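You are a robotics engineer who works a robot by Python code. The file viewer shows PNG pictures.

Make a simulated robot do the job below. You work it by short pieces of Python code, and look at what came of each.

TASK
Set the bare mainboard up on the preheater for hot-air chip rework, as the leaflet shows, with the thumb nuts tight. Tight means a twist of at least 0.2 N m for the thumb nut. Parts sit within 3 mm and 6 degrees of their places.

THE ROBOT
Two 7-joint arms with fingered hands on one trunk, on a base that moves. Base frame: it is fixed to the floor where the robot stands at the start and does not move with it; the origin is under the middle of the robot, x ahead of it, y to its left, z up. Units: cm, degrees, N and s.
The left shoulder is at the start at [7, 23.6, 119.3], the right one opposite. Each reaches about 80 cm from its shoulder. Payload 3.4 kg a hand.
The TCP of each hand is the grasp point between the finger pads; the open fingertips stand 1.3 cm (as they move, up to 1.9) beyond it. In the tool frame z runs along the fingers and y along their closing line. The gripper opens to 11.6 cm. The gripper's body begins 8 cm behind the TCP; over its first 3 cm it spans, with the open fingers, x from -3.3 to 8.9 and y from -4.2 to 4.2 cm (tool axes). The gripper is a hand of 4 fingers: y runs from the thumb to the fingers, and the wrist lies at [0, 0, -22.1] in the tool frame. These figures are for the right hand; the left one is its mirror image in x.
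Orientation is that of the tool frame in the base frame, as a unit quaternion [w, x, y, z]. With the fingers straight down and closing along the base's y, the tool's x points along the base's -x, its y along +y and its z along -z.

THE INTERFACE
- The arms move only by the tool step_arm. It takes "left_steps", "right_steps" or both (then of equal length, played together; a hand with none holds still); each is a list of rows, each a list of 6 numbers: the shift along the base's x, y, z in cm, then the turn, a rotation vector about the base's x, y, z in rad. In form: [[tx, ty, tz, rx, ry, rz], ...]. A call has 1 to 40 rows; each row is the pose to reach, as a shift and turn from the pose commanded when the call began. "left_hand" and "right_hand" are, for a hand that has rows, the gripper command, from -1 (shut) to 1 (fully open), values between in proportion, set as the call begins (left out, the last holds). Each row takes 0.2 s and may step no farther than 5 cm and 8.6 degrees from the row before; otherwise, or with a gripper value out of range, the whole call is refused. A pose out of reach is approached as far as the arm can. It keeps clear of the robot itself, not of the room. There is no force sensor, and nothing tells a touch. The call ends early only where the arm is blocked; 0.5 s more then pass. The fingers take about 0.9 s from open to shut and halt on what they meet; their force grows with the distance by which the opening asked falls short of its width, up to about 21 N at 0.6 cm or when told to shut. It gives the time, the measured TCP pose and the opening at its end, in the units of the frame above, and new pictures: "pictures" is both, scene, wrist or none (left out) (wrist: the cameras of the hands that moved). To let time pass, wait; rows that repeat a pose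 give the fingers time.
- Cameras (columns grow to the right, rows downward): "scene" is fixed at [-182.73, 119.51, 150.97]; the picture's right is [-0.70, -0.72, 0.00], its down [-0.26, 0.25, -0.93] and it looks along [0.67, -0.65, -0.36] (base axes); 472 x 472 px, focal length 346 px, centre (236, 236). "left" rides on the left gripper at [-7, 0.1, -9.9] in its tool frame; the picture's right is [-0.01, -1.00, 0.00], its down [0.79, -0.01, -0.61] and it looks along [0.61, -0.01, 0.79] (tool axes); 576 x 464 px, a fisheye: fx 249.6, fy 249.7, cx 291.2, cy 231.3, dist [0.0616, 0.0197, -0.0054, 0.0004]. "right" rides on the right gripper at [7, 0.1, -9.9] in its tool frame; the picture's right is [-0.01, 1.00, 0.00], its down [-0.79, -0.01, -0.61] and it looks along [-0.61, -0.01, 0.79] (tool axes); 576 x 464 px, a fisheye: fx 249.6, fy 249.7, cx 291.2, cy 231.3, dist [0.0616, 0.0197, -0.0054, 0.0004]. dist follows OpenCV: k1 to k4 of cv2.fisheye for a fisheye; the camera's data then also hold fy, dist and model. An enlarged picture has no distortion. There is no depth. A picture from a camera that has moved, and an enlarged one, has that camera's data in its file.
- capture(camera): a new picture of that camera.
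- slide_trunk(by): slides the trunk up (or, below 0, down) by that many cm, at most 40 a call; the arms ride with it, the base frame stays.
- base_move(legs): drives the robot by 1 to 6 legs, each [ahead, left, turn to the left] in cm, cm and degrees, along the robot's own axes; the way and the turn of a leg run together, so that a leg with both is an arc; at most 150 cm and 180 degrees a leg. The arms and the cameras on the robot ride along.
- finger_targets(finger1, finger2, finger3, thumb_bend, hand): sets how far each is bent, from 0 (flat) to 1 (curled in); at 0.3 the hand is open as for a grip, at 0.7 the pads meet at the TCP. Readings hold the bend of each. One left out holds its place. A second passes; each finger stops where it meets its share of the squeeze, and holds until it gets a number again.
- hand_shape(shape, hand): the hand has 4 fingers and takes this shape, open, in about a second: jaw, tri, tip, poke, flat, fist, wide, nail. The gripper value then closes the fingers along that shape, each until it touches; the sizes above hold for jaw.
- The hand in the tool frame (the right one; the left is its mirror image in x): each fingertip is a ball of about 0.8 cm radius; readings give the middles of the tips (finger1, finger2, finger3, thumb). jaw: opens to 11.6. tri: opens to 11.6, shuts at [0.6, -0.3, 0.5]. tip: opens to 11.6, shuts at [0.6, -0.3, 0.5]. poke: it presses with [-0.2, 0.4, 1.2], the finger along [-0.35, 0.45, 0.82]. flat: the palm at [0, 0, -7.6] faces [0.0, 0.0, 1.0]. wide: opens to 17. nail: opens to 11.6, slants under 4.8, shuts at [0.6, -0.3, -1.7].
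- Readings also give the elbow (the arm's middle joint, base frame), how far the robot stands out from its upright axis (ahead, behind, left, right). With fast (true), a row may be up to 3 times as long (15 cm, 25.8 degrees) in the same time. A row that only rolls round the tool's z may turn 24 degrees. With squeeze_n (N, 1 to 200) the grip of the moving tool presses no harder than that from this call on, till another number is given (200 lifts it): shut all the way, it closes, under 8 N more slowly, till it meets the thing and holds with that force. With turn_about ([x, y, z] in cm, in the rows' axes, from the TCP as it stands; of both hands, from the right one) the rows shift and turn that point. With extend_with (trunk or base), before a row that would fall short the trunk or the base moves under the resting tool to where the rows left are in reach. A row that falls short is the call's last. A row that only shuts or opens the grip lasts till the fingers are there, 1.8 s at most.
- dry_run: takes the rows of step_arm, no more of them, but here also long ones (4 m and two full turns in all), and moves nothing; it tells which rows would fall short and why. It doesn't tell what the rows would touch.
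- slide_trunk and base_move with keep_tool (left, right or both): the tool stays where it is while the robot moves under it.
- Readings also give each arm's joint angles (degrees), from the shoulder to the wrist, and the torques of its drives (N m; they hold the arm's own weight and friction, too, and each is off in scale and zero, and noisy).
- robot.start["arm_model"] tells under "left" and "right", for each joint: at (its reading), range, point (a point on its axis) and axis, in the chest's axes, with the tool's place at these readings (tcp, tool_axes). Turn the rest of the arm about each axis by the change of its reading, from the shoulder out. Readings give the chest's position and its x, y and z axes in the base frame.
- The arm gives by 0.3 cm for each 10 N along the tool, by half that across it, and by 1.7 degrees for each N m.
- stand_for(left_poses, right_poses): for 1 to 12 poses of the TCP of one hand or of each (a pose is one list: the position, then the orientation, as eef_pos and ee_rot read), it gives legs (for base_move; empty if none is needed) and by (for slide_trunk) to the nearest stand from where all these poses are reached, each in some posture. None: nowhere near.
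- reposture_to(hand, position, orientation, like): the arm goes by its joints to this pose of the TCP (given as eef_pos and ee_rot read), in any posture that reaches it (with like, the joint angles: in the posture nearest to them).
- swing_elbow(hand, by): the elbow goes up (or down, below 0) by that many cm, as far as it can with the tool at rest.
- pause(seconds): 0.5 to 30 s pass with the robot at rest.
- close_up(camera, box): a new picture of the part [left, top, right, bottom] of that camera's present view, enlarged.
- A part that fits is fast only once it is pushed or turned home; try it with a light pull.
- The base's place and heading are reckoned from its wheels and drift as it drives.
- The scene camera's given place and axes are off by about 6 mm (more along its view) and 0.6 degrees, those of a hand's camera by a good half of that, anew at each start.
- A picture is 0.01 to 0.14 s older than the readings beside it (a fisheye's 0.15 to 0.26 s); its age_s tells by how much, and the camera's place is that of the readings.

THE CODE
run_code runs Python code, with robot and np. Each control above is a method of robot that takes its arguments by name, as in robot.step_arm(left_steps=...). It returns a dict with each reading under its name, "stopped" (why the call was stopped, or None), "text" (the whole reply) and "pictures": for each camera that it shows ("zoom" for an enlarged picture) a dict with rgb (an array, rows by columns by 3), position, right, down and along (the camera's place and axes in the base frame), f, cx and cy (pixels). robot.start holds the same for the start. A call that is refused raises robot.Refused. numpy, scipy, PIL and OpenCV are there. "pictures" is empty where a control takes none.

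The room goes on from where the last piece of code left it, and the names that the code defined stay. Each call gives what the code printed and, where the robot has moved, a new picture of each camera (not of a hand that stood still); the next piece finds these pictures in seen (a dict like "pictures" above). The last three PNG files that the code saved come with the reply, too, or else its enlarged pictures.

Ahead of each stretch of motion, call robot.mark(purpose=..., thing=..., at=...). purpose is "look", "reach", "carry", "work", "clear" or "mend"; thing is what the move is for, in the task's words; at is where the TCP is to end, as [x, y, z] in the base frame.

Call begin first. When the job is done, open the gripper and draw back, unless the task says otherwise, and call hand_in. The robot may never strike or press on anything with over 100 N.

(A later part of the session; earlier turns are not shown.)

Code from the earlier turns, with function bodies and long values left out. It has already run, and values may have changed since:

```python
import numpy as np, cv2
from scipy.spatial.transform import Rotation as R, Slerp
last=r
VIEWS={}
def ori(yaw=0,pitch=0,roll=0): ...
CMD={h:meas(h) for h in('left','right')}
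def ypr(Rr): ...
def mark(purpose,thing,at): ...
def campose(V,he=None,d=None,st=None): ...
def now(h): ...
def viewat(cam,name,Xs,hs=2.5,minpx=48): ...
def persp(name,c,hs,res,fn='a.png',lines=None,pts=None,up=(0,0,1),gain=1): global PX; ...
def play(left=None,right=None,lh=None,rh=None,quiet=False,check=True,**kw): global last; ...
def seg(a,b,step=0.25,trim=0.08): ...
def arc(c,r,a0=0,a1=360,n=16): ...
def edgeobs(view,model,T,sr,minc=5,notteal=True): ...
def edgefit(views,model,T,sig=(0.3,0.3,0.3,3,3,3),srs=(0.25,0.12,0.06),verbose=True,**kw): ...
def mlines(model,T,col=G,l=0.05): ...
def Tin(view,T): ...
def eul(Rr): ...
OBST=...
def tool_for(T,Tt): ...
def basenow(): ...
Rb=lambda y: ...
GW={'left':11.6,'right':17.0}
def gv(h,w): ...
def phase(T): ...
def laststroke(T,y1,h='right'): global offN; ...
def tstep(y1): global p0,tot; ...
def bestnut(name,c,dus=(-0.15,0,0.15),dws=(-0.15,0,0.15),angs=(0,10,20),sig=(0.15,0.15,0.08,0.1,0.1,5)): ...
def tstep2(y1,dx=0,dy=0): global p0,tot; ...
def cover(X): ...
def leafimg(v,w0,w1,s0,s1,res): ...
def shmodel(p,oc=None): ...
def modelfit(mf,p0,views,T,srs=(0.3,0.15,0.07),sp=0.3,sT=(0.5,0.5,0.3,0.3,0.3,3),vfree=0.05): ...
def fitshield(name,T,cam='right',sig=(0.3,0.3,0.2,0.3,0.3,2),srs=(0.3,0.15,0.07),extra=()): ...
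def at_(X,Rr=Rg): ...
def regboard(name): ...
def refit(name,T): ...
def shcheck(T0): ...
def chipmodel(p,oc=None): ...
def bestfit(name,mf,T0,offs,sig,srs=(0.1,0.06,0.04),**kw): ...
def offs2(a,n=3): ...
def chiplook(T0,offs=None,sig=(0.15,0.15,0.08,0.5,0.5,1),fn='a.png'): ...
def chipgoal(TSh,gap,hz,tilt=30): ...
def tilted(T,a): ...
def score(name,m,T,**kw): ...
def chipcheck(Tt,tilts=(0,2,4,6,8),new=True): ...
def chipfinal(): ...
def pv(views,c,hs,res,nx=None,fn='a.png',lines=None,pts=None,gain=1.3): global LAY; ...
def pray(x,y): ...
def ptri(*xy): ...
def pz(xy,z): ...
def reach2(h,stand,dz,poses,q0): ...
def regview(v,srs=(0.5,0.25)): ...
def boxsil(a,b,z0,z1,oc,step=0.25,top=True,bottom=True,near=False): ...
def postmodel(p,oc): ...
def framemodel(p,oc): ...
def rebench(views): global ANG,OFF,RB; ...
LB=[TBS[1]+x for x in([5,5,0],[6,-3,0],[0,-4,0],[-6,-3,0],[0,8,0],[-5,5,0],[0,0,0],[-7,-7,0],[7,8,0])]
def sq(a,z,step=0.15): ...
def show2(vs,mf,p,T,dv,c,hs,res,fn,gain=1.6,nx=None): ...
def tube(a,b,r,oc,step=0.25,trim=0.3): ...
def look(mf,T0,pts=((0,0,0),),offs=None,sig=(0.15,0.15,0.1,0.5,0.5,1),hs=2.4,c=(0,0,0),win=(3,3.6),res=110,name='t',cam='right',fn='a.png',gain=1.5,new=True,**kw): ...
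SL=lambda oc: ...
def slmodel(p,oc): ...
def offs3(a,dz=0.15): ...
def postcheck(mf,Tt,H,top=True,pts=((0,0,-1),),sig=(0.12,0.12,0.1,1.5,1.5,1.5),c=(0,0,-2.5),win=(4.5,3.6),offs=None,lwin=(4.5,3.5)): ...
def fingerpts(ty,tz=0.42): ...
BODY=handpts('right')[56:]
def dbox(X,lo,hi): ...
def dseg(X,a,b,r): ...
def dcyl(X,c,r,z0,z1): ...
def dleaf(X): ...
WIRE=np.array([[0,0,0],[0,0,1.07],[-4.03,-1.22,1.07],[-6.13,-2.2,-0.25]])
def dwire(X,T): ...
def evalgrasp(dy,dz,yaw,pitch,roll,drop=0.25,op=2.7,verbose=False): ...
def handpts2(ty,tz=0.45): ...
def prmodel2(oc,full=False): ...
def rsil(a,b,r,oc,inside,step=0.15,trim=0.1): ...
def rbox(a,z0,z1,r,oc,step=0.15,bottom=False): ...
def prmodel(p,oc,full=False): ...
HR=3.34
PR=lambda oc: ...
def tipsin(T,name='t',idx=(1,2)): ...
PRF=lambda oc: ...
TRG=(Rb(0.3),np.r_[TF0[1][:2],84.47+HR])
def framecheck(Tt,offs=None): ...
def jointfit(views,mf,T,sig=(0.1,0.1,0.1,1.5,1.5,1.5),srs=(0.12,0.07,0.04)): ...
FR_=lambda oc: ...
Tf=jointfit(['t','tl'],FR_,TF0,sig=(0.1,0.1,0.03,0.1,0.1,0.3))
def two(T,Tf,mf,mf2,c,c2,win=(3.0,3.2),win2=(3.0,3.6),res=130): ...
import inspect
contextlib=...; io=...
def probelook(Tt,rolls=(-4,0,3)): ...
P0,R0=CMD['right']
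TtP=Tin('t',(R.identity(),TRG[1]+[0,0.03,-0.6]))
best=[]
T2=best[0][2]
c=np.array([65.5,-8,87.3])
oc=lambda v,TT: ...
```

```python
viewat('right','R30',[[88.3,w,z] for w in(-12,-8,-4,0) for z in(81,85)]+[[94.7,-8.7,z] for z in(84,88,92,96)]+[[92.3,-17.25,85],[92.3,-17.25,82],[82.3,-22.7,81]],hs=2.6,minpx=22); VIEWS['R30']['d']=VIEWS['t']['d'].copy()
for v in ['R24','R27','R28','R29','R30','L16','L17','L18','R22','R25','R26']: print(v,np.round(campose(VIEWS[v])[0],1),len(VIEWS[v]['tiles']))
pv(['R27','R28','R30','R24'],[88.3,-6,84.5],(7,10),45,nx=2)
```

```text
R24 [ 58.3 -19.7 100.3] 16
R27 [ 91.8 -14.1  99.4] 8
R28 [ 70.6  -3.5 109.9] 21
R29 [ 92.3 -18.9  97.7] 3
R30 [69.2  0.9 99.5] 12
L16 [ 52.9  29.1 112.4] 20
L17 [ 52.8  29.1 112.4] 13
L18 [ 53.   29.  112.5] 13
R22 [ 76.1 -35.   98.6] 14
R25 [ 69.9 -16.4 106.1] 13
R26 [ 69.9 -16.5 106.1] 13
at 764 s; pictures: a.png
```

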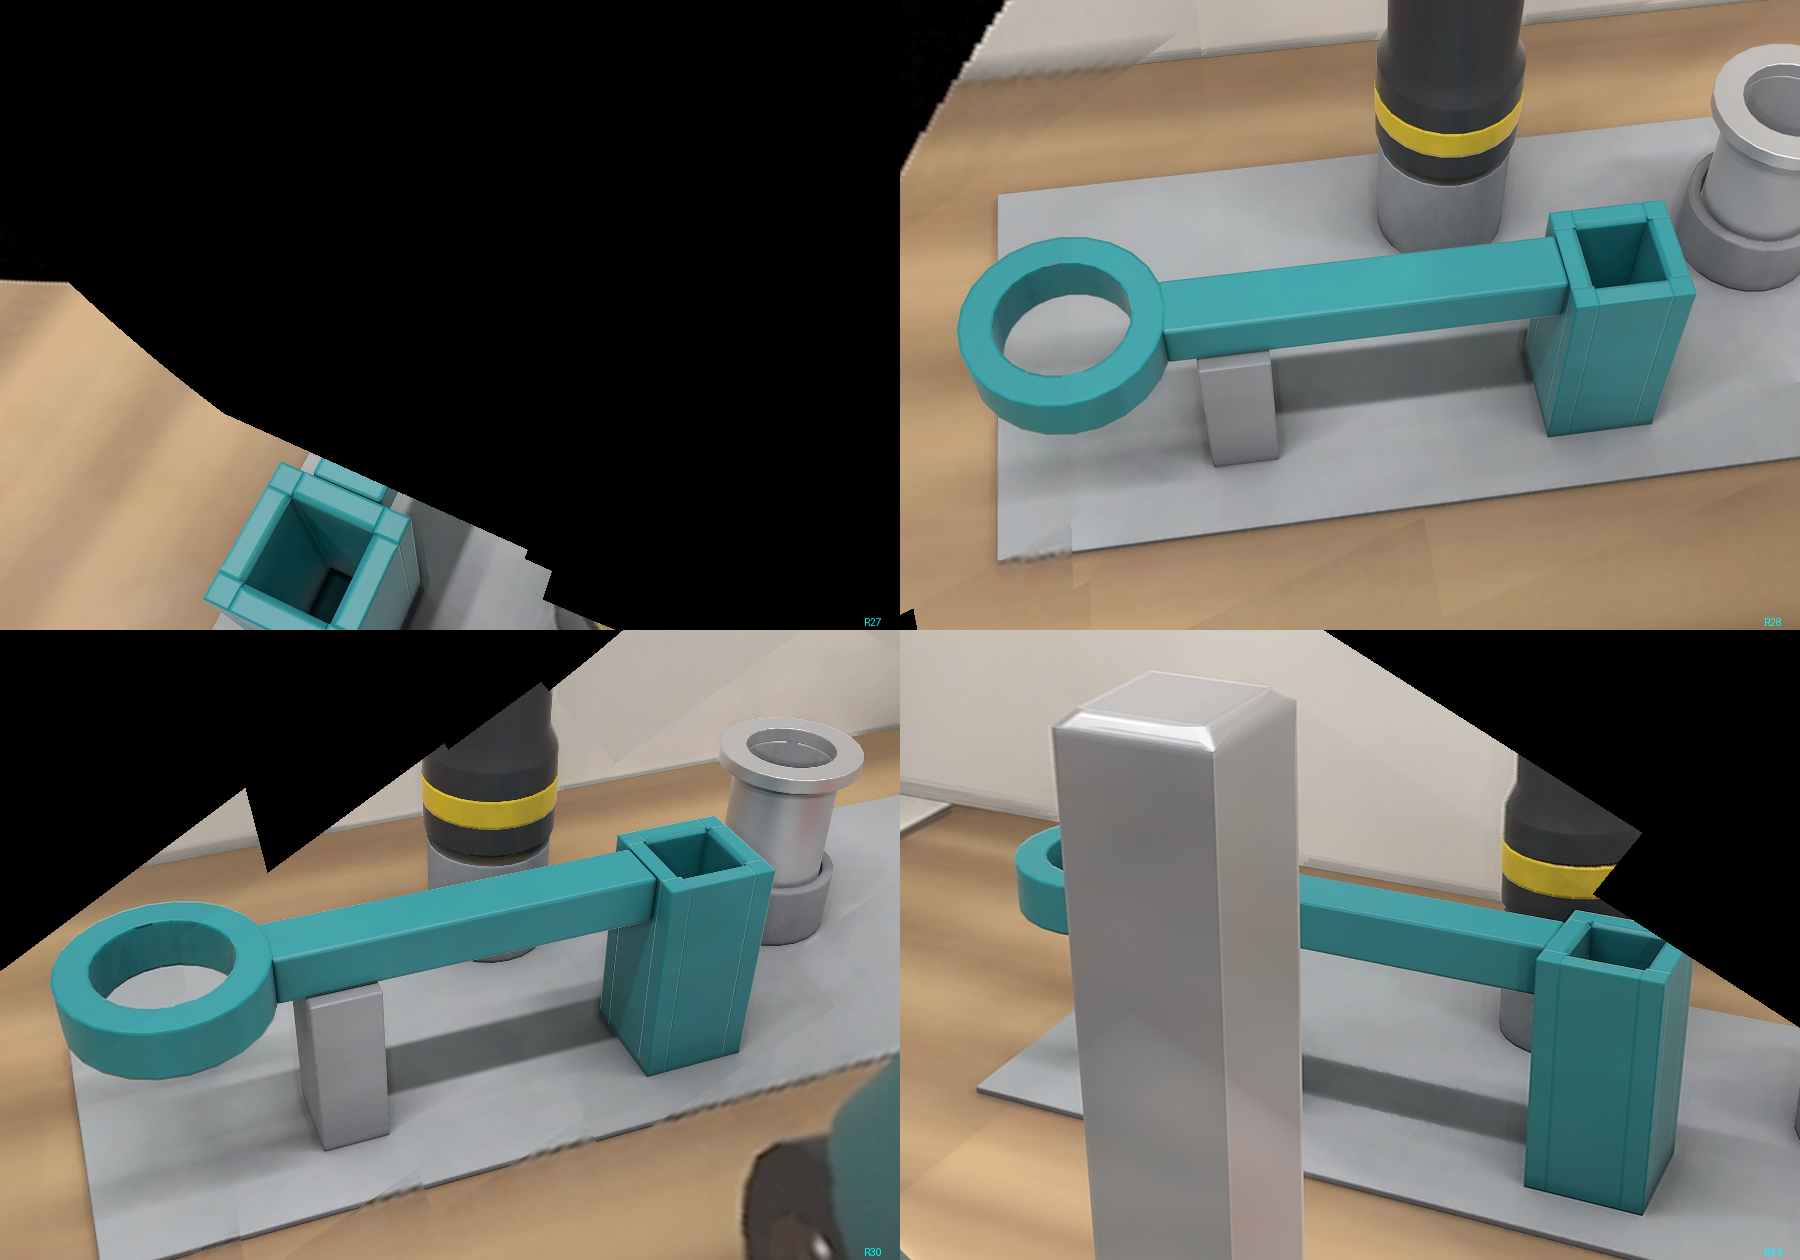

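```python
print('FL',ptri((1550,213),(618,835),(1577,912),(410,517)))
print('FR',ptri((1665,201),(716,817)))
print('NR',ptri((1695,293),(774,872),(1664,984),(205,598)))
print('NL',ptri((1578,306),(671,893),(1538,958),(282,463)))
print('bNL',ptri((1548,436),(648,1076),(1524,1187)))
print('bNR',ptri((1652,423),(738,1052),(1644,1214)))
print('ring c',ptri((1061,320),(162,962)))
print('beam near top at sleeve',ptri((1567,285),(654,877)),'bottom',ptri((1563,314),(651,921)),'far top',ptri((1555,237),(634,850)))
print('beam near top at ring',ptri((1166,330),(275,958)),'bottom',ptri((1169,360),(278,1002)))
print('stand top near-left',ptri((1200,372),(308,1008)),'near-right',ptri((1271,365),(383,991)))
print('nozzle',ptri((1785,98),(792,748)))
```

```text
FL (array([ 89.63, -10.73,  85.63]), array([0.02, 0.02, 0.04, 0.02]))
FR (array([ 89.67, -13.39,  85.56]), array([0.01, 0.01]))
NR (array([ 87.04, -13.34,  85.61]), array([0.03, 0.04, 0.04, 0.03]))
NL (array([ 87.04, -10.74,  85.64]), array([0.01, 0.06, 0.05, 0.03]))
bNL (array([ 87.01, -10.74,  80.18]), array([0.02, 0.02, 0.  ]))
bNR (array([ 87.06, -13.36,  80.17]), array([0.01, 0.04, 0.05]))
ring c (array([88.16,  0.17, 85.71]), array([0., 0.]))
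beam near top at sleeve (array([ 87.62, -10.61,  85.67]), array([0.02, 0.02])) bottom (array([ 87.74, -10.74,  84.37]), array([0., 0.])) far top (array([ 88.9 , -10.71,  85.65]), array([0.05, 0.05]))
beam near top at ring (array([87.67, -2.01, 85.6 ]), array([0., 0.])) bottom (array([87.66, -1.96, 84.48]), array([0.01, 0.01]))
stand top near-left (array([87.35, -2.56, 84.36]), array([0.03, 0.03])) near-right (array([87.21, -4.12, 84.51]), array([0.01, 0.01]))
nozzle (array([ 92.22, -17.11,  85.63]), array([0.12, 0.12]))
at 764 s; pictures: none, as the robot has not moved
```

```python
def cylsil(c,r,z0,z1,oc,step=0.3):
    c=np.asarray(c,float); d=oc[:2]-c[:2]; D=np.linalg.norm(d)
    if D<=r*1.05: return []
    a=np.arctan2(d[1],d[0]); b=np.arccos(r/D); n=max(int(abs(z1-z0)/step),2); out=[]
    for s in(-1,1):
        q=c[:2]+r*np.array([np.cos(a+s*b),np.sin(a+s*b)]); out+=[(np.array([q[0],q[1],z]),np.array([0,0,1.])) for z in np.linspace(z0+0.1*np.sign(z1-z0),z1-0.1*np.sign(z1-z0),n)]
    return out
def neararc(c,r,oc,half=70,n=10,far=False):
    a=np.degrees(np.arctan2(oc[1]-c[1],oc[0]-c[0]))+(180 if far else 0); return arc(c,r,a-half,a+half,n)
def armmodel(p,oc):
    a,b,H,L,ro,ri,hb,tb,tr=p
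    m=[k for k in slmodel([a,b,H],oc) if not(k[0][0]<-a+0.02 and abs(k[0][1])<hb+0.05 and k[0][2]>-0.1)]
    x0,x1=-1.5,-9.8
    for s in(-1,1):
        m+=seg([x0,s*hb,0],[x1,s*hb,0],0.4)
        if s*oc[1]>hb: m+=seg([x0,s*hb,-tb],[x1,s*hb,-tb],0.4)
    m+=arc([-L,0,0],ro,25,335,26)+arc([-L,0,0],ri,0,360,24)
    m+=neararc([-L,0,-tr],ro,oc,60,9)+neararc([-L,0,-tr],ri,oc,40,6,far=True)
    return m
pA=np.array([1.31,0.83,5.45,12.2,2.15,1.45,0.62,1.2,1.2])
TA0=(Rb(-89.4),np.array([88.33,-12.05,85.63]))
pA,TA0,dv=modelfit(armmodel,pA,['R28','R30','R24','R27'],TA0,srs=(0.2,0.1,0.06,0.04),sp=0.15,sT=(0.3,0.3,0.2,0.3,0.3,2))
ocf=lambda v,TT:TT[0].inv().apply(campose(VIEWS[v])[0]-TT[1])
pv(['R28','R30'],[88.3,-6,84.5],(5,9),100,nx=1,lines=lambda v:mlines(armmodel(pA,ocf(v,TA0)),TA0,col=(255,0,0)))
```

```text
p [ 1.33  0.83  5.36 12.25  2.1   1.45  0.62  1.23  1.14] T [ 88.25 -12.05  85.51] [-89.47   0.02  -0.07] inl [(32, 36), (26, 30), (42, 46), (59, 59)] dv [[-0.04, -0.03, -0.02], [-0.02, -0.0, -0.0], [0.01, 0.03, 0.02], [0.04, -0.0, 0.0]]
at 764 s; pictures: a.png
```

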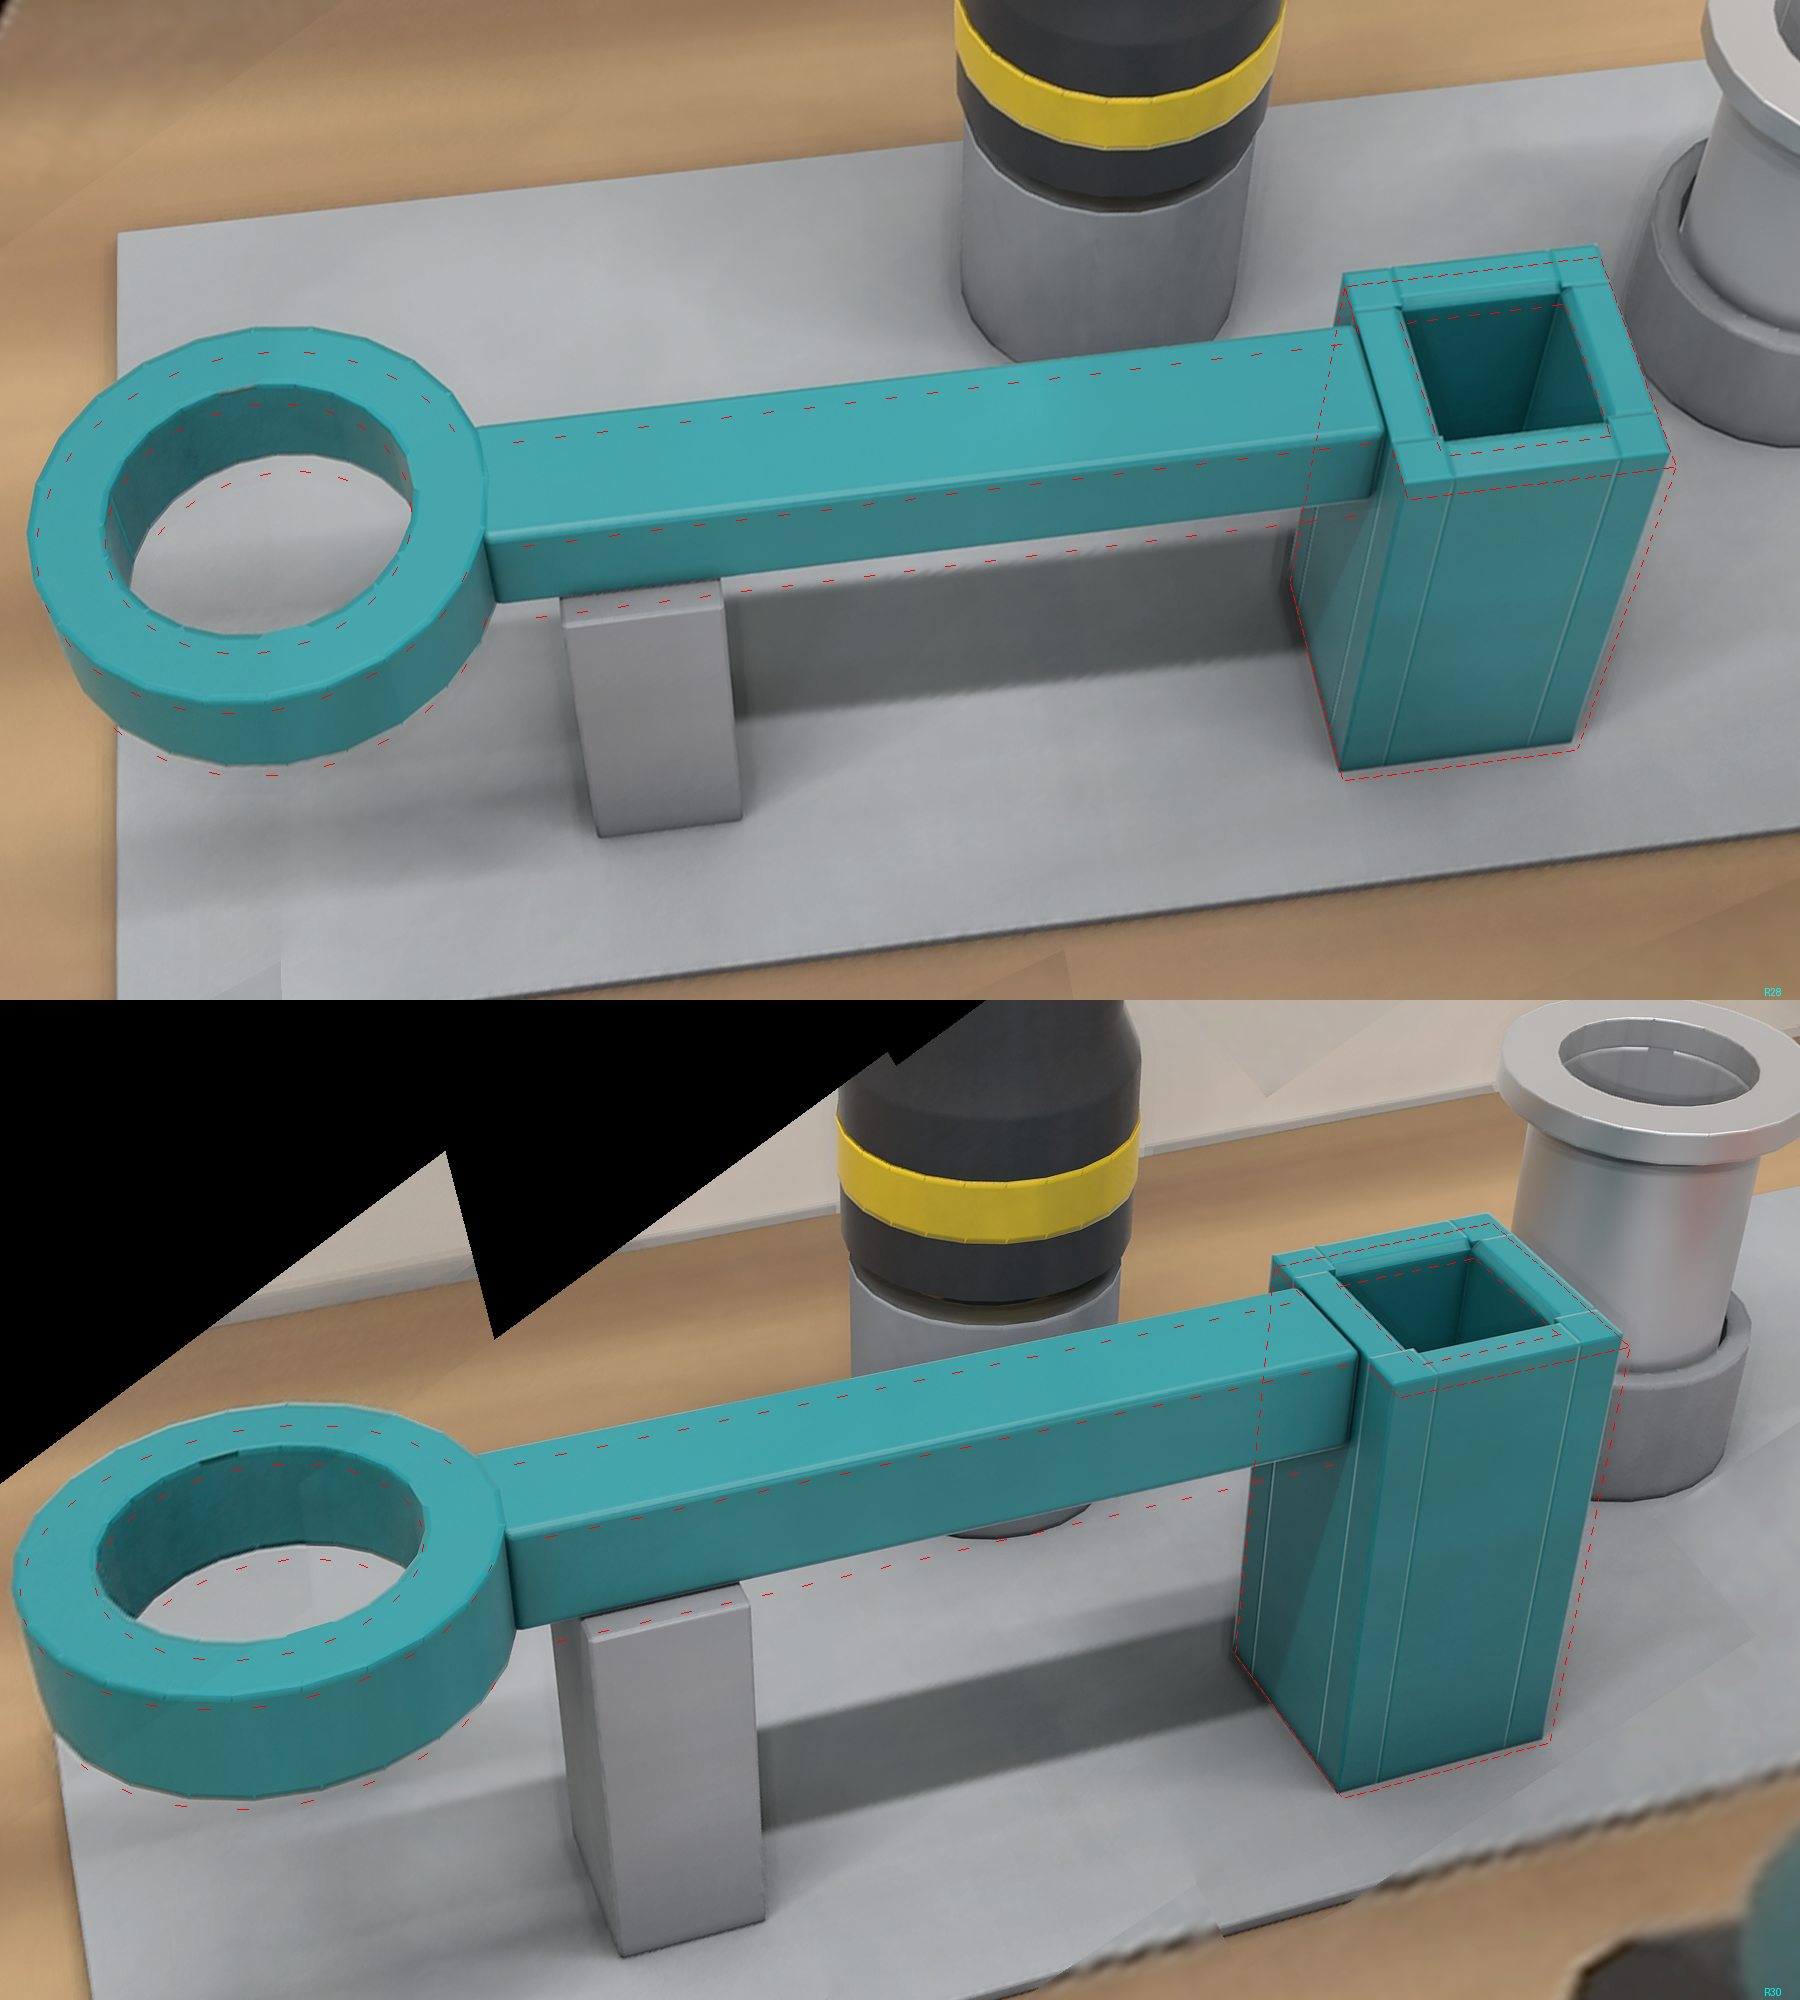

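```python
pA=np.array([1.30,0.83,5.45,12.2,2.15,1.45,0.6,1.15,1.15])
TA0=(Rb(-89.4),np.array([88.33,-12.05,85.64]))
pA,TA0,dv=modelfit(armmodel,pA,['R28','R30','R24','R27'],TA0,srs=(0.09,0.07,0.05,0.04),sp=0.1,sT=(0.1,0.1,0.1,0.3,0.3,1))
pv(['R28','R30'],[88.3,-6,84.5],(4.8,9),100,nx=1,lines=lambda v:mlines(armmodel(pA,ocf(v,TA0)),TA0,col=(255,0,0)))
```

```text
p [ 1.33  0.83  5.42 12.17  2.14  1.47  0.6   1.15  1.12] T [ 88.3  -12.04  85.63] [-89.65  -0.    -0.05] inl [(18, 19), (5, 9), (42, 42), (58, 58)] dv [[0.01, 0.02, -0.01], [-0.0, -0.01, 0.0], [-0.0, 0.01, 0.0], [-0.01, -0.02, 0.0]]
at 764 s; pictures: a.png
```

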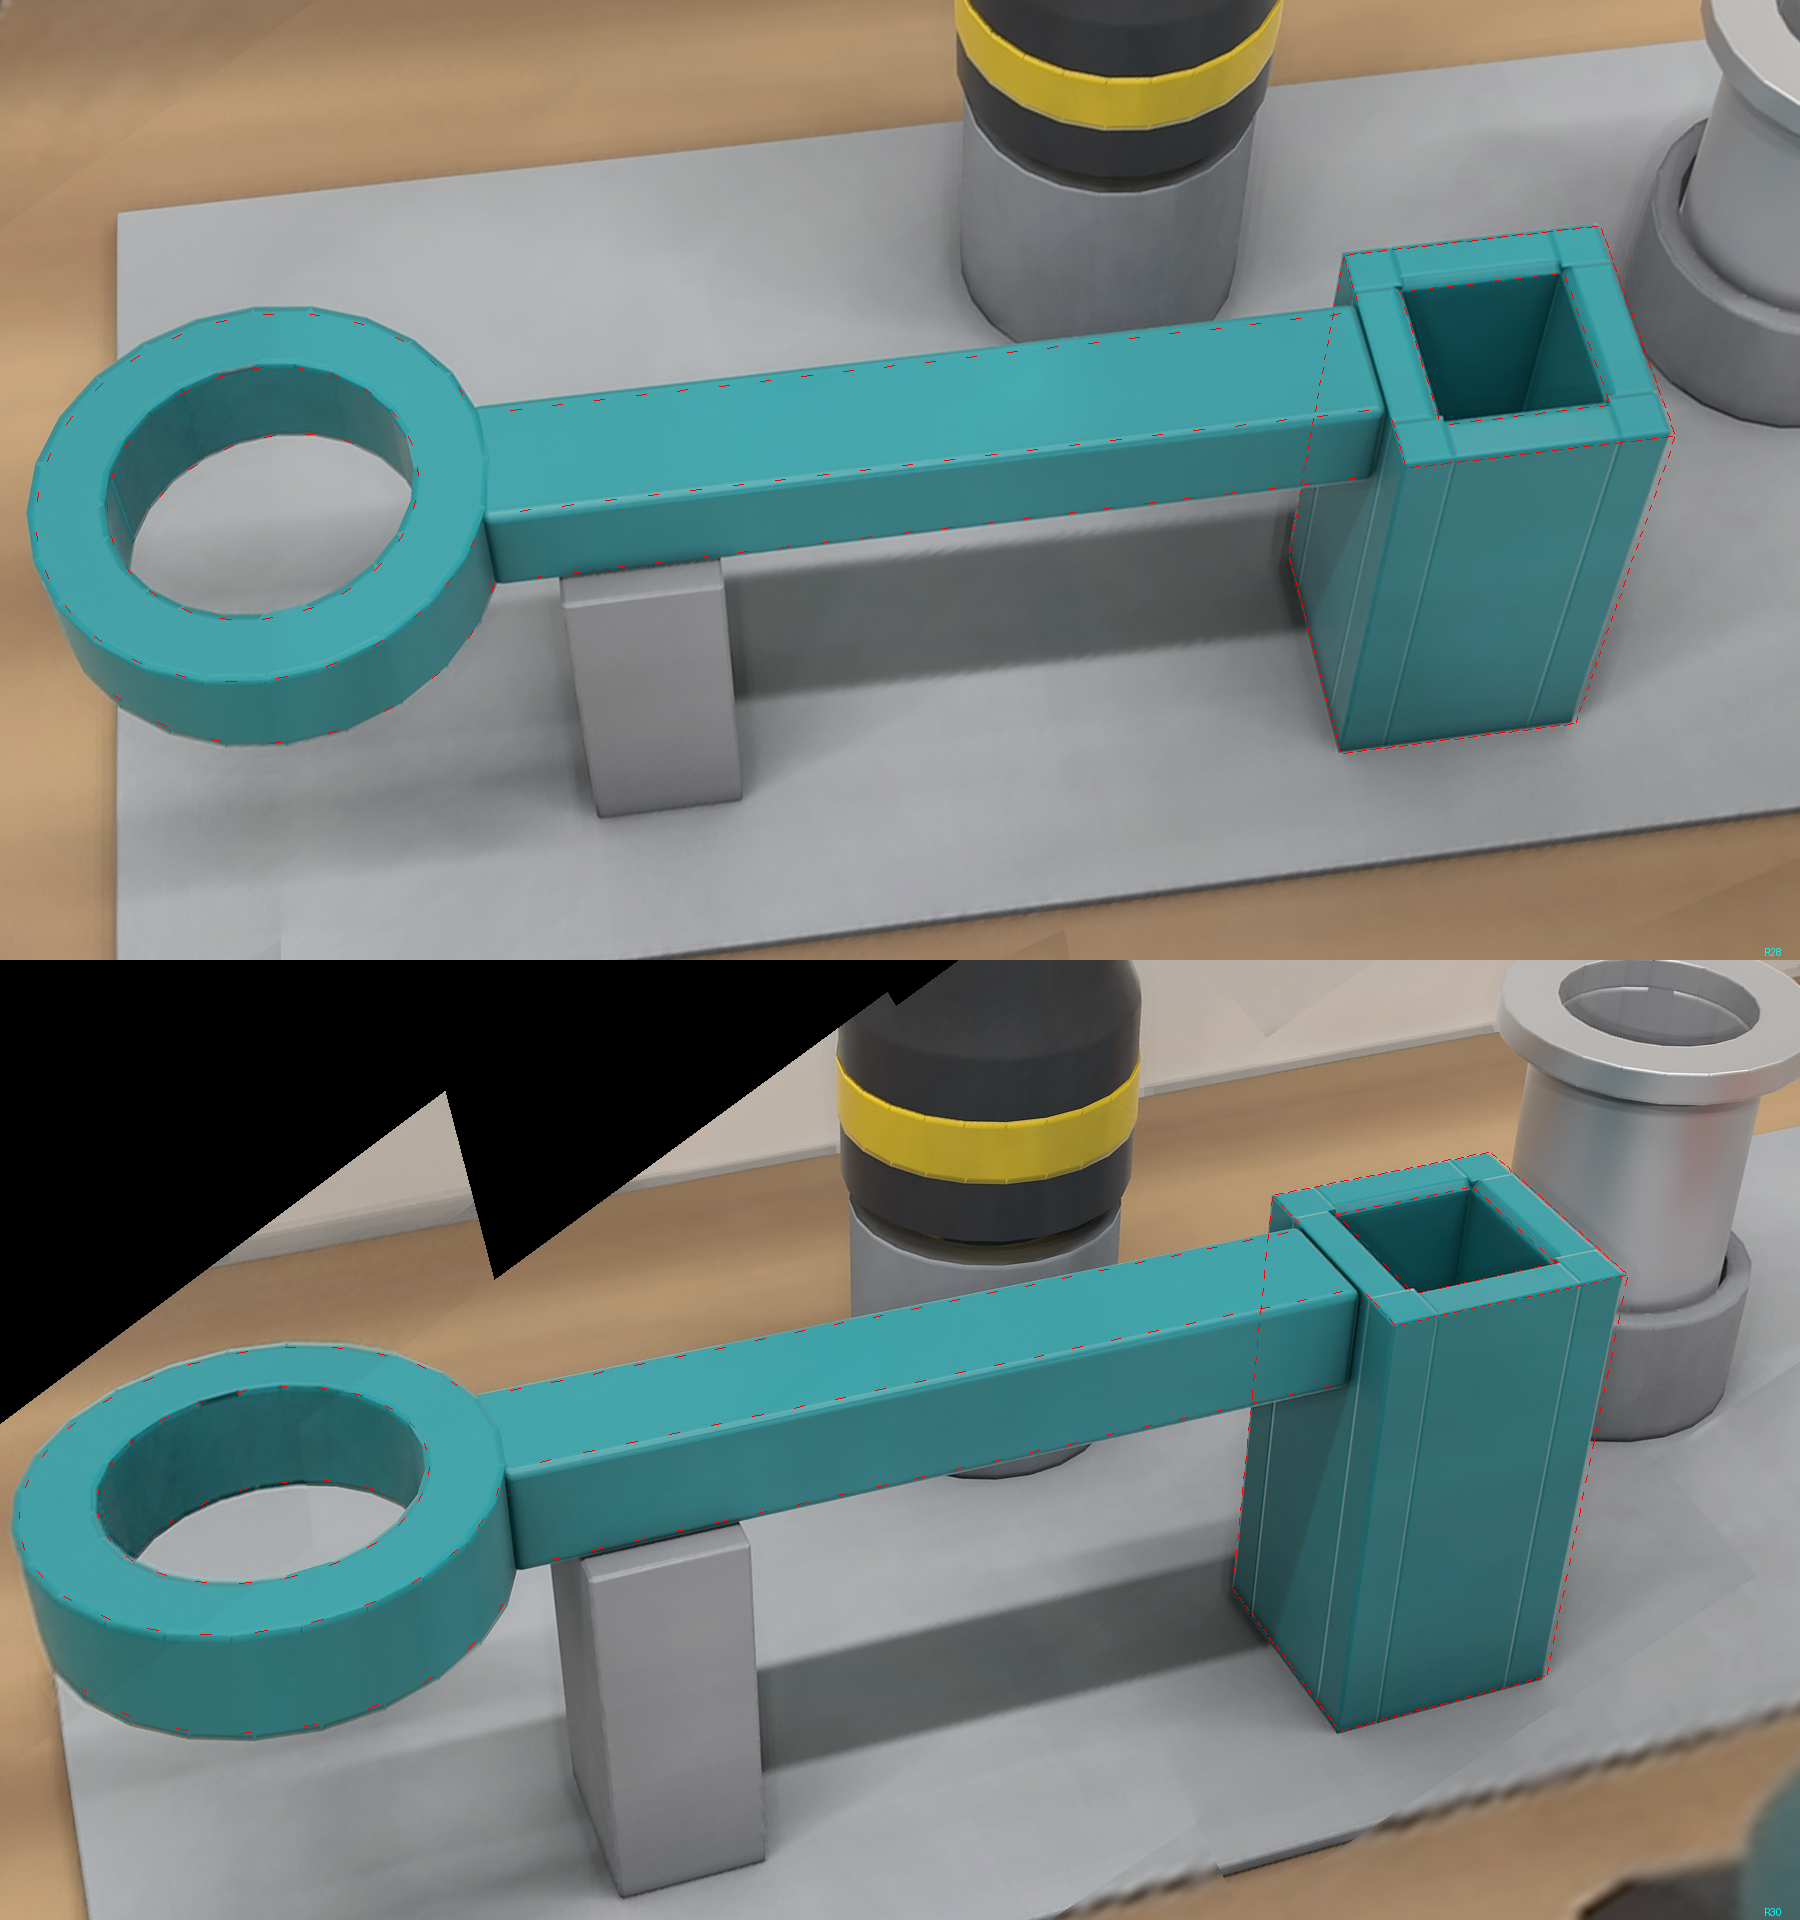

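```python
pA=np.array([1.31,0.83,5.43,12.19,2.17,1.47,0.61,1.15,1.15]); TA0=(Rb(-89.6),np.array([88.31,-12.04,85.64]))
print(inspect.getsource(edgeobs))
viewat('left','L19',[[94.7,-8.7,z] for z in(82,86,90,94,98)]+[[88.3,w,84] for w in(-12,-6,0)]+[[92.3,-17.25,84],[82.3,-22.7,81]]+LB[:6],hs=3.2,minpx=24); regview('L19')
for v in VIEWS:
    try: print(v,np.round(campose(VIEWS[v])[0]).astype(int).tolist(),end='; ')
    except Exception as e: pass
pv(['R28','L19','R1','R3','L5','R29'],[94.7,-8.7,89],(10,4.5),33,nx=6)
```

```text
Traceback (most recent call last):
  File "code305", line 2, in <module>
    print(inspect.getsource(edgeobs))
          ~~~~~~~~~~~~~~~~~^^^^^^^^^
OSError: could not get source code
at 764 s; pictures: none, as the robot has not moved
```

```python
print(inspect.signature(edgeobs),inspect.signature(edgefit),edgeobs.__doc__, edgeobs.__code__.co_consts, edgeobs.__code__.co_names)
viewat('left','L19',[[94.7,-8.7,z] for z in(82,86,90,94,98)]+[[88.3,w,84] for w in(-12,-6,0)]+[[92.3,-17.25,84],[82.3,-22.7,81]]+LB[:6],hs=3.2,minpx=24); regview('L19')
for v in VIEWS:
    try: print(v,np.round(campose(VIEWS[v])[0]).astype(int).tolist(),end='; ')
    except Exception as e: pass
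pv(['R28','L19','R1','R3','L5','R29'],[94.7,-8.7,89],(10,4.5),33,nx=6)
```

```text
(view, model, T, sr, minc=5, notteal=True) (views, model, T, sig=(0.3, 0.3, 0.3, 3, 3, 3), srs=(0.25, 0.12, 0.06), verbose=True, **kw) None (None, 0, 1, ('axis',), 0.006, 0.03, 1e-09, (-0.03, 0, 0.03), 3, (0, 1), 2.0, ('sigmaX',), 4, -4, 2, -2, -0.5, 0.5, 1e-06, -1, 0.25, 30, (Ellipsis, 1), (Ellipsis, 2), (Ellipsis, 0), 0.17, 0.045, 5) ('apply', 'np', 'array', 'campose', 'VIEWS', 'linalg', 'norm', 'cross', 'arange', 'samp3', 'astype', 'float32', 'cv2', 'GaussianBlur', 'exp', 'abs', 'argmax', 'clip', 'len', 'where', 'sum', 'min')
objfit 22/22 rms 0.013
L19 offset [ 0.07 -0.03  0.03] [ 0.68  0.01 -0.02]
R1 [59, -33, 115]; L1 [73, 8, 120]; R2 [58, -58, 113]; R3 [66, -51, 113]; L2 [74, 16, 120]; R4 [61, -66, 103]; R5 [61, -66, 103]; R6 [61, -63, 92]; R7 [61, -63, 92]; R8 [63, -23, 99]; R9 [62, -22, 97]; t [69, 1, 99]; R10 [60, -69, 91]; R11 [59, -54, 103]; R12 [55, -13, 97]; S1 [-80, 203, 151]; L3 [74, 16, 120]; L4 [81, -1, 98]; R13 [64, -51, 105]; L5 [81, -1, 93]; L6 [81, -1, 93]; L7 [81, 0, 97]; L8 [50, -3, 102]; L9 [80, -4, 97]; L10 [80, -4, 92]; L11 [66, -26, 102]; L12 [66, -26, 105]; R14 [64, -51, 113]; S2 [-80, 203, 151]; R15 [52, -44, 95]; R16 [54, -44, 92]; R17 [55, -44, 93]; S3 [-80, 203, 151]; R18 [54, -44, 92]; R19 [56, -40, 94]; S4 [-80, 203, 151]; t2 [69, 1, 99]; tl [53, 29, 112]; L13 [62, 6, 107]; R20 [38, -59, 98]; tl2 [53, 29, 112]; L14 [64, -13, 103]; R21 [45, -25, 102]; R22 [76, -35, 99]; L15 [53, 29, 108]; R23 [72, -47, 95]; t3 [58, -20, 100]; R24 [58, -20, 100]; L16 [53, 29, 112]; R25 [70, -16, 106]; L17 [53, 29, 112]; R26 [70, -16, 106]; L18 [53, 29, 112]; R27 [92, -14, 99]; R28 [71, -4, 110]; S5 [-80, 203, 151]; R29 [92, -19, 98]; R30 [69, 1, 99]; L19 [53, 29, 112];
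at 764 s; pictures: a.png
```

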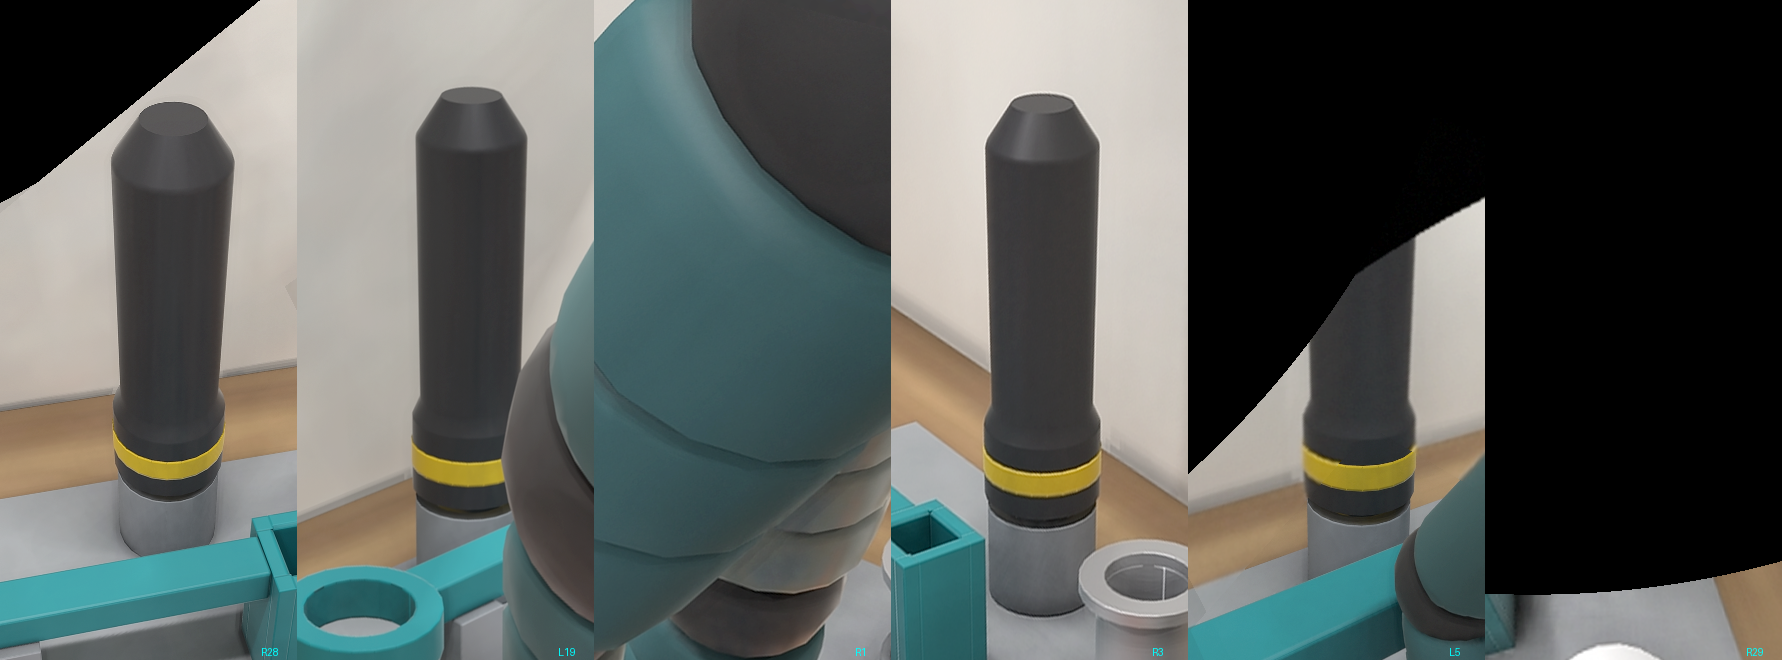

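```python
print('top',ptri((173,118),(471,95),(1042,104)))
print('shoulder',ptri((173,160),(471,137),(1042,147)))
print('band top',ptri((169,428),(471,440),(1042,450),(1359,445)))
print('holder bottom',ptri((168,525),(1042,590)))
_edgeobs=edgeobs; NT=[True]
def edgeobs(view,model,T,sr,minc=5,notteal=None): return _edgeobs(view,model,T,sr,minc,NT[0] if notteal is None else notteal)
NT[0]=False
pA,TA0,dv=modelfit(armmodel,pA,['R28','R30','R24','R27','L19','R3'],TA0,srs=(0.09,0.07,0.05,0.04),sp=0.1,sT=(0.1,0.1,0.1,0.3,0.3,1))
NT[0]=True
def gunmodel(p,oc):
    r1,r2,rt,zs,zc1,zc2,zb,rh,zh=p
    m=cylsil([0,0],r1,-zs-0.3,-zc1+0.3,oc,0.4)+cylsil([0,0],r2,-zc2-0.1,-zb+0.1,oc,0.3)+arc([0,0,0],rt,0,360,14)+neararc([0,0,-zb],r2,oc,60,8)
    return m
print(pz((112,160),95),pz((234,160),95))
```

```text
top (array([94.34, -9.32, 96.33]), array([0.04, 0.06, 0.06]))
shoulder (array([94.34, -9.34, 95.06]), array([0.04, 0.06, 0.04]))
band top (array([94.28, -9.34, 85.2 ]), array([0.12, 0.06, 0.09, 0.03]))
holder bottom (array([94.35, -9.35, 80.12]), array([0.04, 0.04]))
p [ 1.31  0.81  5.47 12.19  2.18  1.46  0.67  1.15  1.17] T [ 88.33 -12.05  85.65] [-89.71   0.06   0.04] inl [(284, 290), (286, 293), (213, 216), (153, 161), (92, 95), (294, 299)] dv [[0.01, 0.03, -0.03], [0.0, 0.01, -0.04], [-0.01, 0.01, 0.02], [-0.03, -0.03, 0.03], [-0.03, -0.01, -0.03], [0.06, -0.01, 0.05]]
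[94.79 -7.74 95.  ] [ 94.11 -10.91  95.  ]
at 764 s; pictures: none, as the robot has not moved
```

```python
print(np.round(BODY,1).tolist()[:60],len(BODY)); print(OBST); print(GW)
viewat('left','tl2',[CMD['right'][0]+[0,0,z] for z in(4,10,16)]+[CMD['right'][0]+[0,7,10]],hs=6,minpx=40); VIEWS['tl2']['d']=VIEWS['tl']['d']
P,Rr=now('right'); X=Rr.apply(BODY[:,:3])+P
persp('tl2',P+[0,2,9],(12,11),40,pts=list(X))
```

```text
[[-2.3, -3.2, -8.6, 1.0], [-2.3, -3.2, -10.5, 1.0], [-2.3, -3.2, -12.3, 1.0], [-2.3, -1.1, -8.6, 1.0], [-2.3, -1.1, -10.5, 1.0], [-2.3, -1.1, -12.3, 1.0], [-2.3, 1.1, -8.6, 1.0], [-2.3, 1.1, -10.5, 1.0], [-2.3, 1.1, -12.3, 1.0], [-2.3, 3.2, -8.6, 1.0], [-2.3, 3.2, -10.5, 1.0], [-2.3, 3.2, -12.3, 1.0], [0.0, -3.2, -8.6, 1.0], [0.0, -3.2, -10.5, 1.0], [0.0, -3.2, -12.3, 1.0], [0.0, -1.1, -8.6, 1.0], [0.0, -1.1, -10.5, 1.0], [0.0, -1.1, -12.3, 1.0], [0.0, 1.1, -8.6, 1.0], [0.0, 1.1, -10.5, 1.0], [0.0, 1.1, -12.3, 1.0], [0.0, 3.2, -8.6, 1.0], [0.0, 3.2, -10.5, 1.0], [0.0, 3.2, -12.3, 1.0], [2.3, -3.2, -8.6, 1.0], [2.3, -3.2, -10.5, 1.0], [2.3, -3.2, -12.3, 1.0], [2.3, -1.1, -8.6, 1.0], [2.3, -1.1, -10.5, 1.0], [2.3, -1.1, -12.3, 1.0], [2.3, 1.1, -8.6, 1.0], [2.3, 1.1, -10.5, 1.0], [2.3, 1.1, -12.3, 1.0], [2.3, 3.2, -8.6, 1.0], [2.3, 3.2, -10.5, 1.0], [2.3, 3.2, -12.3, 1.0], [5.0, -1.0, -9.2, 1.2], [5.0, -1.0, -12.0, 1.2], [5.0, 1.0, -9.2, 1.2], [5.0, 1.0, -12.0, 1.2], [7.7, -1.0, -9.2, 1.2], [7.7, -1.0, -12.0, 1.2], [7.7, 1.0, -9.2, 1.2], [7.7, 1.0, -12.0, 1.2], [0.0, 0.0, -14.0, 4.0], [0.0, 0.0, -17.0, 4.0], [0.0, 0.0, -22.1, 5.0]] 47
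{'post': ([69.75, -13.22, 84], [71.37, -11.6, 95.95]), 'pre': ([48.3, -25.3, 80], [72.9, 0.7, 84.5]), 'table': ([45, -120, 70], [103, 60, 80.05]), 'wall': ([102, -120, 80], [110, 60, 200]), 'sFL': ([63.6, -1.56, 84], [64.2, -0.96, 89.1]), 'sNL': ([52.6, -1.6, 84], [53.2, -1.0, 89.1]), 'sFR': ([63.66, -23.92, 84], [64.26, -23.32, 89.1]), 'sNR': ([52.67, -23.95, 84], [53.27, -23.35, 89.1]), 'pin1': ([61.4, -18, 84], [63.5, -15.9, 86.7]), 'pin2': ([53.4, -9, 84], [55.5, -6.9, 86.7]), 'gun': ([92.5, -11, 80], [97, -6.5, 96.5]), 'tealS': ([87.05, -13.4, 80], [89.65, -10.8, 85.8]), 'tealB': ([87.6, -10.8, 84.5], [88.9, -2, 85.8]), 'tealR': ([86.1, -2.3, 84.3], [90.4, 2.1, 85.8]), 'nozzle': ([90.4, -19.15, 80], [94.2, -15.35, 85.9]), 'probe': ([85, -29.8, 80], [92.4, -26.3, 84.8]), 'cap': ([80.8, -23.5, 80], [83.6, -20.6, 81.8]), 'railL': ([48.4, -3.1, 84], [68.4, 0.35, 87.4]), 'railR': ([48.4, -25.3, 84], [68.5, -21.8, 87.4]), 'nFR': ([62.6, -25, 87], [65.3, -22.3, 89]), 'nNR': ([51.6, -25, 87], [54.3, -22.3, 89]), 'nFL': ([62.6, -2.6, 87], [65.3, 0.1, 89]), 'nNL': ([51.6, -2.6, 87], [54.3, 0.1, 89]), 'shield': ([55.4, -16, 87], [61.4, -9, 88.3]), 'sleeve2': ([69.25, -13.72, 84], [71.87, -11.1, 87.9])}
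{'left': 11.6, 'right': 17.0}
at 764 s; pictures: a.png
```

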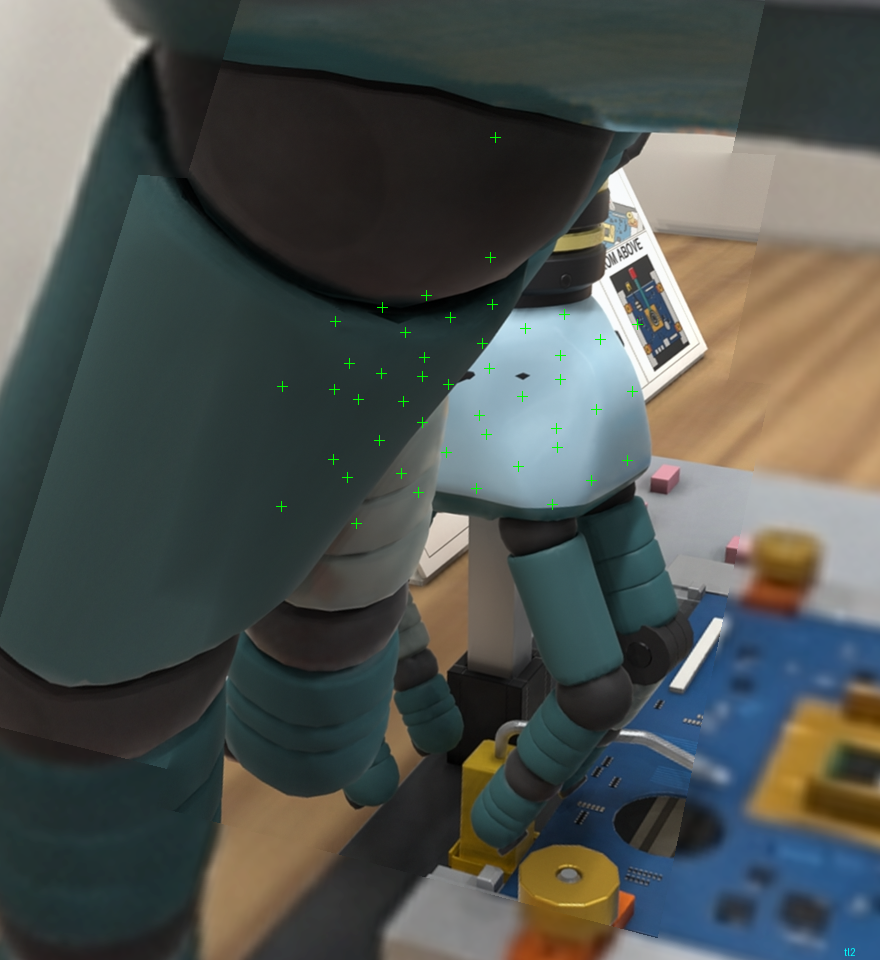

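```python
GUN=np.array([94.34,-9.33,96.35])
OBST['gun']=([92.5,-11.2,80],[96.2,-7.5,96.4]); OBST.pop('probe',None); OBST['probe2']=([67.3,-8,84],[69.2,-6,87.9]); OBST['wire']=([62,-9.5,87],[68.5,-6.7,89.2])
def armclear(P,Rr,ty,TA=None):
    TA=TA0 if TA is None else TA
    S=handpts2(ty); X=Rr.apply(S[:,:3])+P; Y=TA[0].inv().apply(X-TA[1]); r=S[:,3]
    return dict(gun=round((np.minimum(dcyl(X,GUN,1.63,80,96.35),dcyl(X,GUN,1.87,80,86.3))-r).min(),2),ring=round((dcyl(Y,[-12.19,0],2.18,-1.17,0)-r).min(),2),stand=round((dbox(X,[87.28,-4.15,80],[89.3,-2.55,84.48])-r).min(),2),beam=round((dbox(Y,[-10,-0.66,-1.15],[0,0.66,0])-r).min(),2))
for xc in(-7.2,-7.35,-7.5):
    P=TA0[1]+TA0[0].apply([xc,0,-0.45+0.42]); Rr=ori(90.3)
    for t in(1.45,1.85,2.1): print(xc,t,P,armclear(P,Rr,[t,t,-t,-t]))
PA=TA0[1]+TA0[0].apply([-7.35,0,-0.03]); RA=ori(90.3)
TAF=(Rb(0.4),np.array([70.56,-12.41,87.9+5.46]))
TtA0=(RA.inv()*TA0[0],RA.inv().apply(TA0[1]-PA))
Pf,Rf=tool_for(TAF,TtA0); print(Pf,ypr(Rf))
q0=last['right_joint angles']; st=basenow(); print(st)
P0,R0=CMD['right']
try: reach2('right',st,0,[('up',P0+[0,1,6],R0),('mid',np.array([78,-2,97]),ori(180)),('hover',PA+[0,0,4],RA),('grasp',PA,RA),('lift',PA+[-3,0,17],RA),('over',Pf+[0,0,9.5],Rf),('down',Pf,Rf)],q0)
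except Exception as e: print(e)
print(robot.start['arm_model']['right'] if False else [j['range'] for j in robot.start['arm_model']['right']['joints']] if 'joints' in robot.start['arm_model']['right'] else robot.start['arm_model']['right'].keys())
```

```text
-7.2 1.45 [88.3  -4.85 85.63] {'gun': np.float64(0.4), 'ring': np.float64(0.41), 'stand': np.float64(0.0), 'beam': np.float64(-0.03)}
-7.2 1.85 [88.3  -4.85 85.63] {'gun': np.float64(0.34), 'ring': np.float64(0.6), 'stand': np.float64(0.27), 'beam': np.float64(0.37)}
-7.2 2.1 [88.3  -4.85 85.63] {'gun': np.float64(0.31), 'ring': np.float64(0.74), 'stand': np.float64(0.47), 'beam': np.float64(0.62)}
-7.35 1.45 [88.29 -4.7  85.63] {'gun': np.float64(0.53), 'ring': np.float64(0.28), 'stand': np.float64(0.0), 'beam': np.float64(-0.03)}
-7.35 1.85 [88.29 -4.7  85.63] {'gun': np.float64(0.47), 'ring': np.float64(0.47), 'stand': np.float64(0.27), 'beam': np.float64(0.37)}
-7.35 2.1 [88.29 -4.7  85.63] {'gun': np.float64(0.44), 'ring': np.float64(0.61), 'stand': np.float64(0.47), 'beam': np.float64(0.62)}
-7.5 1.45 [88.29 -4.55 85.63] {'gun': np.float64(0.65), 'ring': np.float64(0.14), 'stand': np.float64(0.0), 'beam': np.float64(-0.03)}
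-7.5 1.85 [88.29 -4.55 85.63] {'gun': np.float64(0.6), 'ring': np.float64(0.35), 'stand': np.float64(0.27), 'beam': np.float64(0.37)}
-7.5 2.1 [88.29 -4.55 85.63] {'gun': np.float64(0.57), 'ring': np.float64(0.49), 'stand': np.float64(0.47), 'beam': np.float64(0.62)}
[ 63.21 -12.46  93.33] [-179.59   -0.06    0.04]
(np.float64(26.002234998875316), np.float64(-21.307995299325086), np.float64(45.78298530964488))
   up [64, 54, -86, 113, -112, 76, -69] 0.0
   mid [65, 47, -77, 90, -107, 84, -2] 0.0
   hover [59, 40, -72, 59, -109, 76, 63] 0.0
   grasp [56, 36, -73, 51, -109, 71, 60] 0.0
   lift [67, 50, -68, 82, -105, 92, 75] 0.0
   over [62, 67, -75, 138, -106, 90, 25] 0.0
   down [52, 63, -84, 129, -121, 80, 24] 0.0
dict_keys(['at', 'range', 'point', 'axis', 'slides', 'tcp', 'tool_axes'])
at 764 s; pictures: none, as the robot has not moved
```

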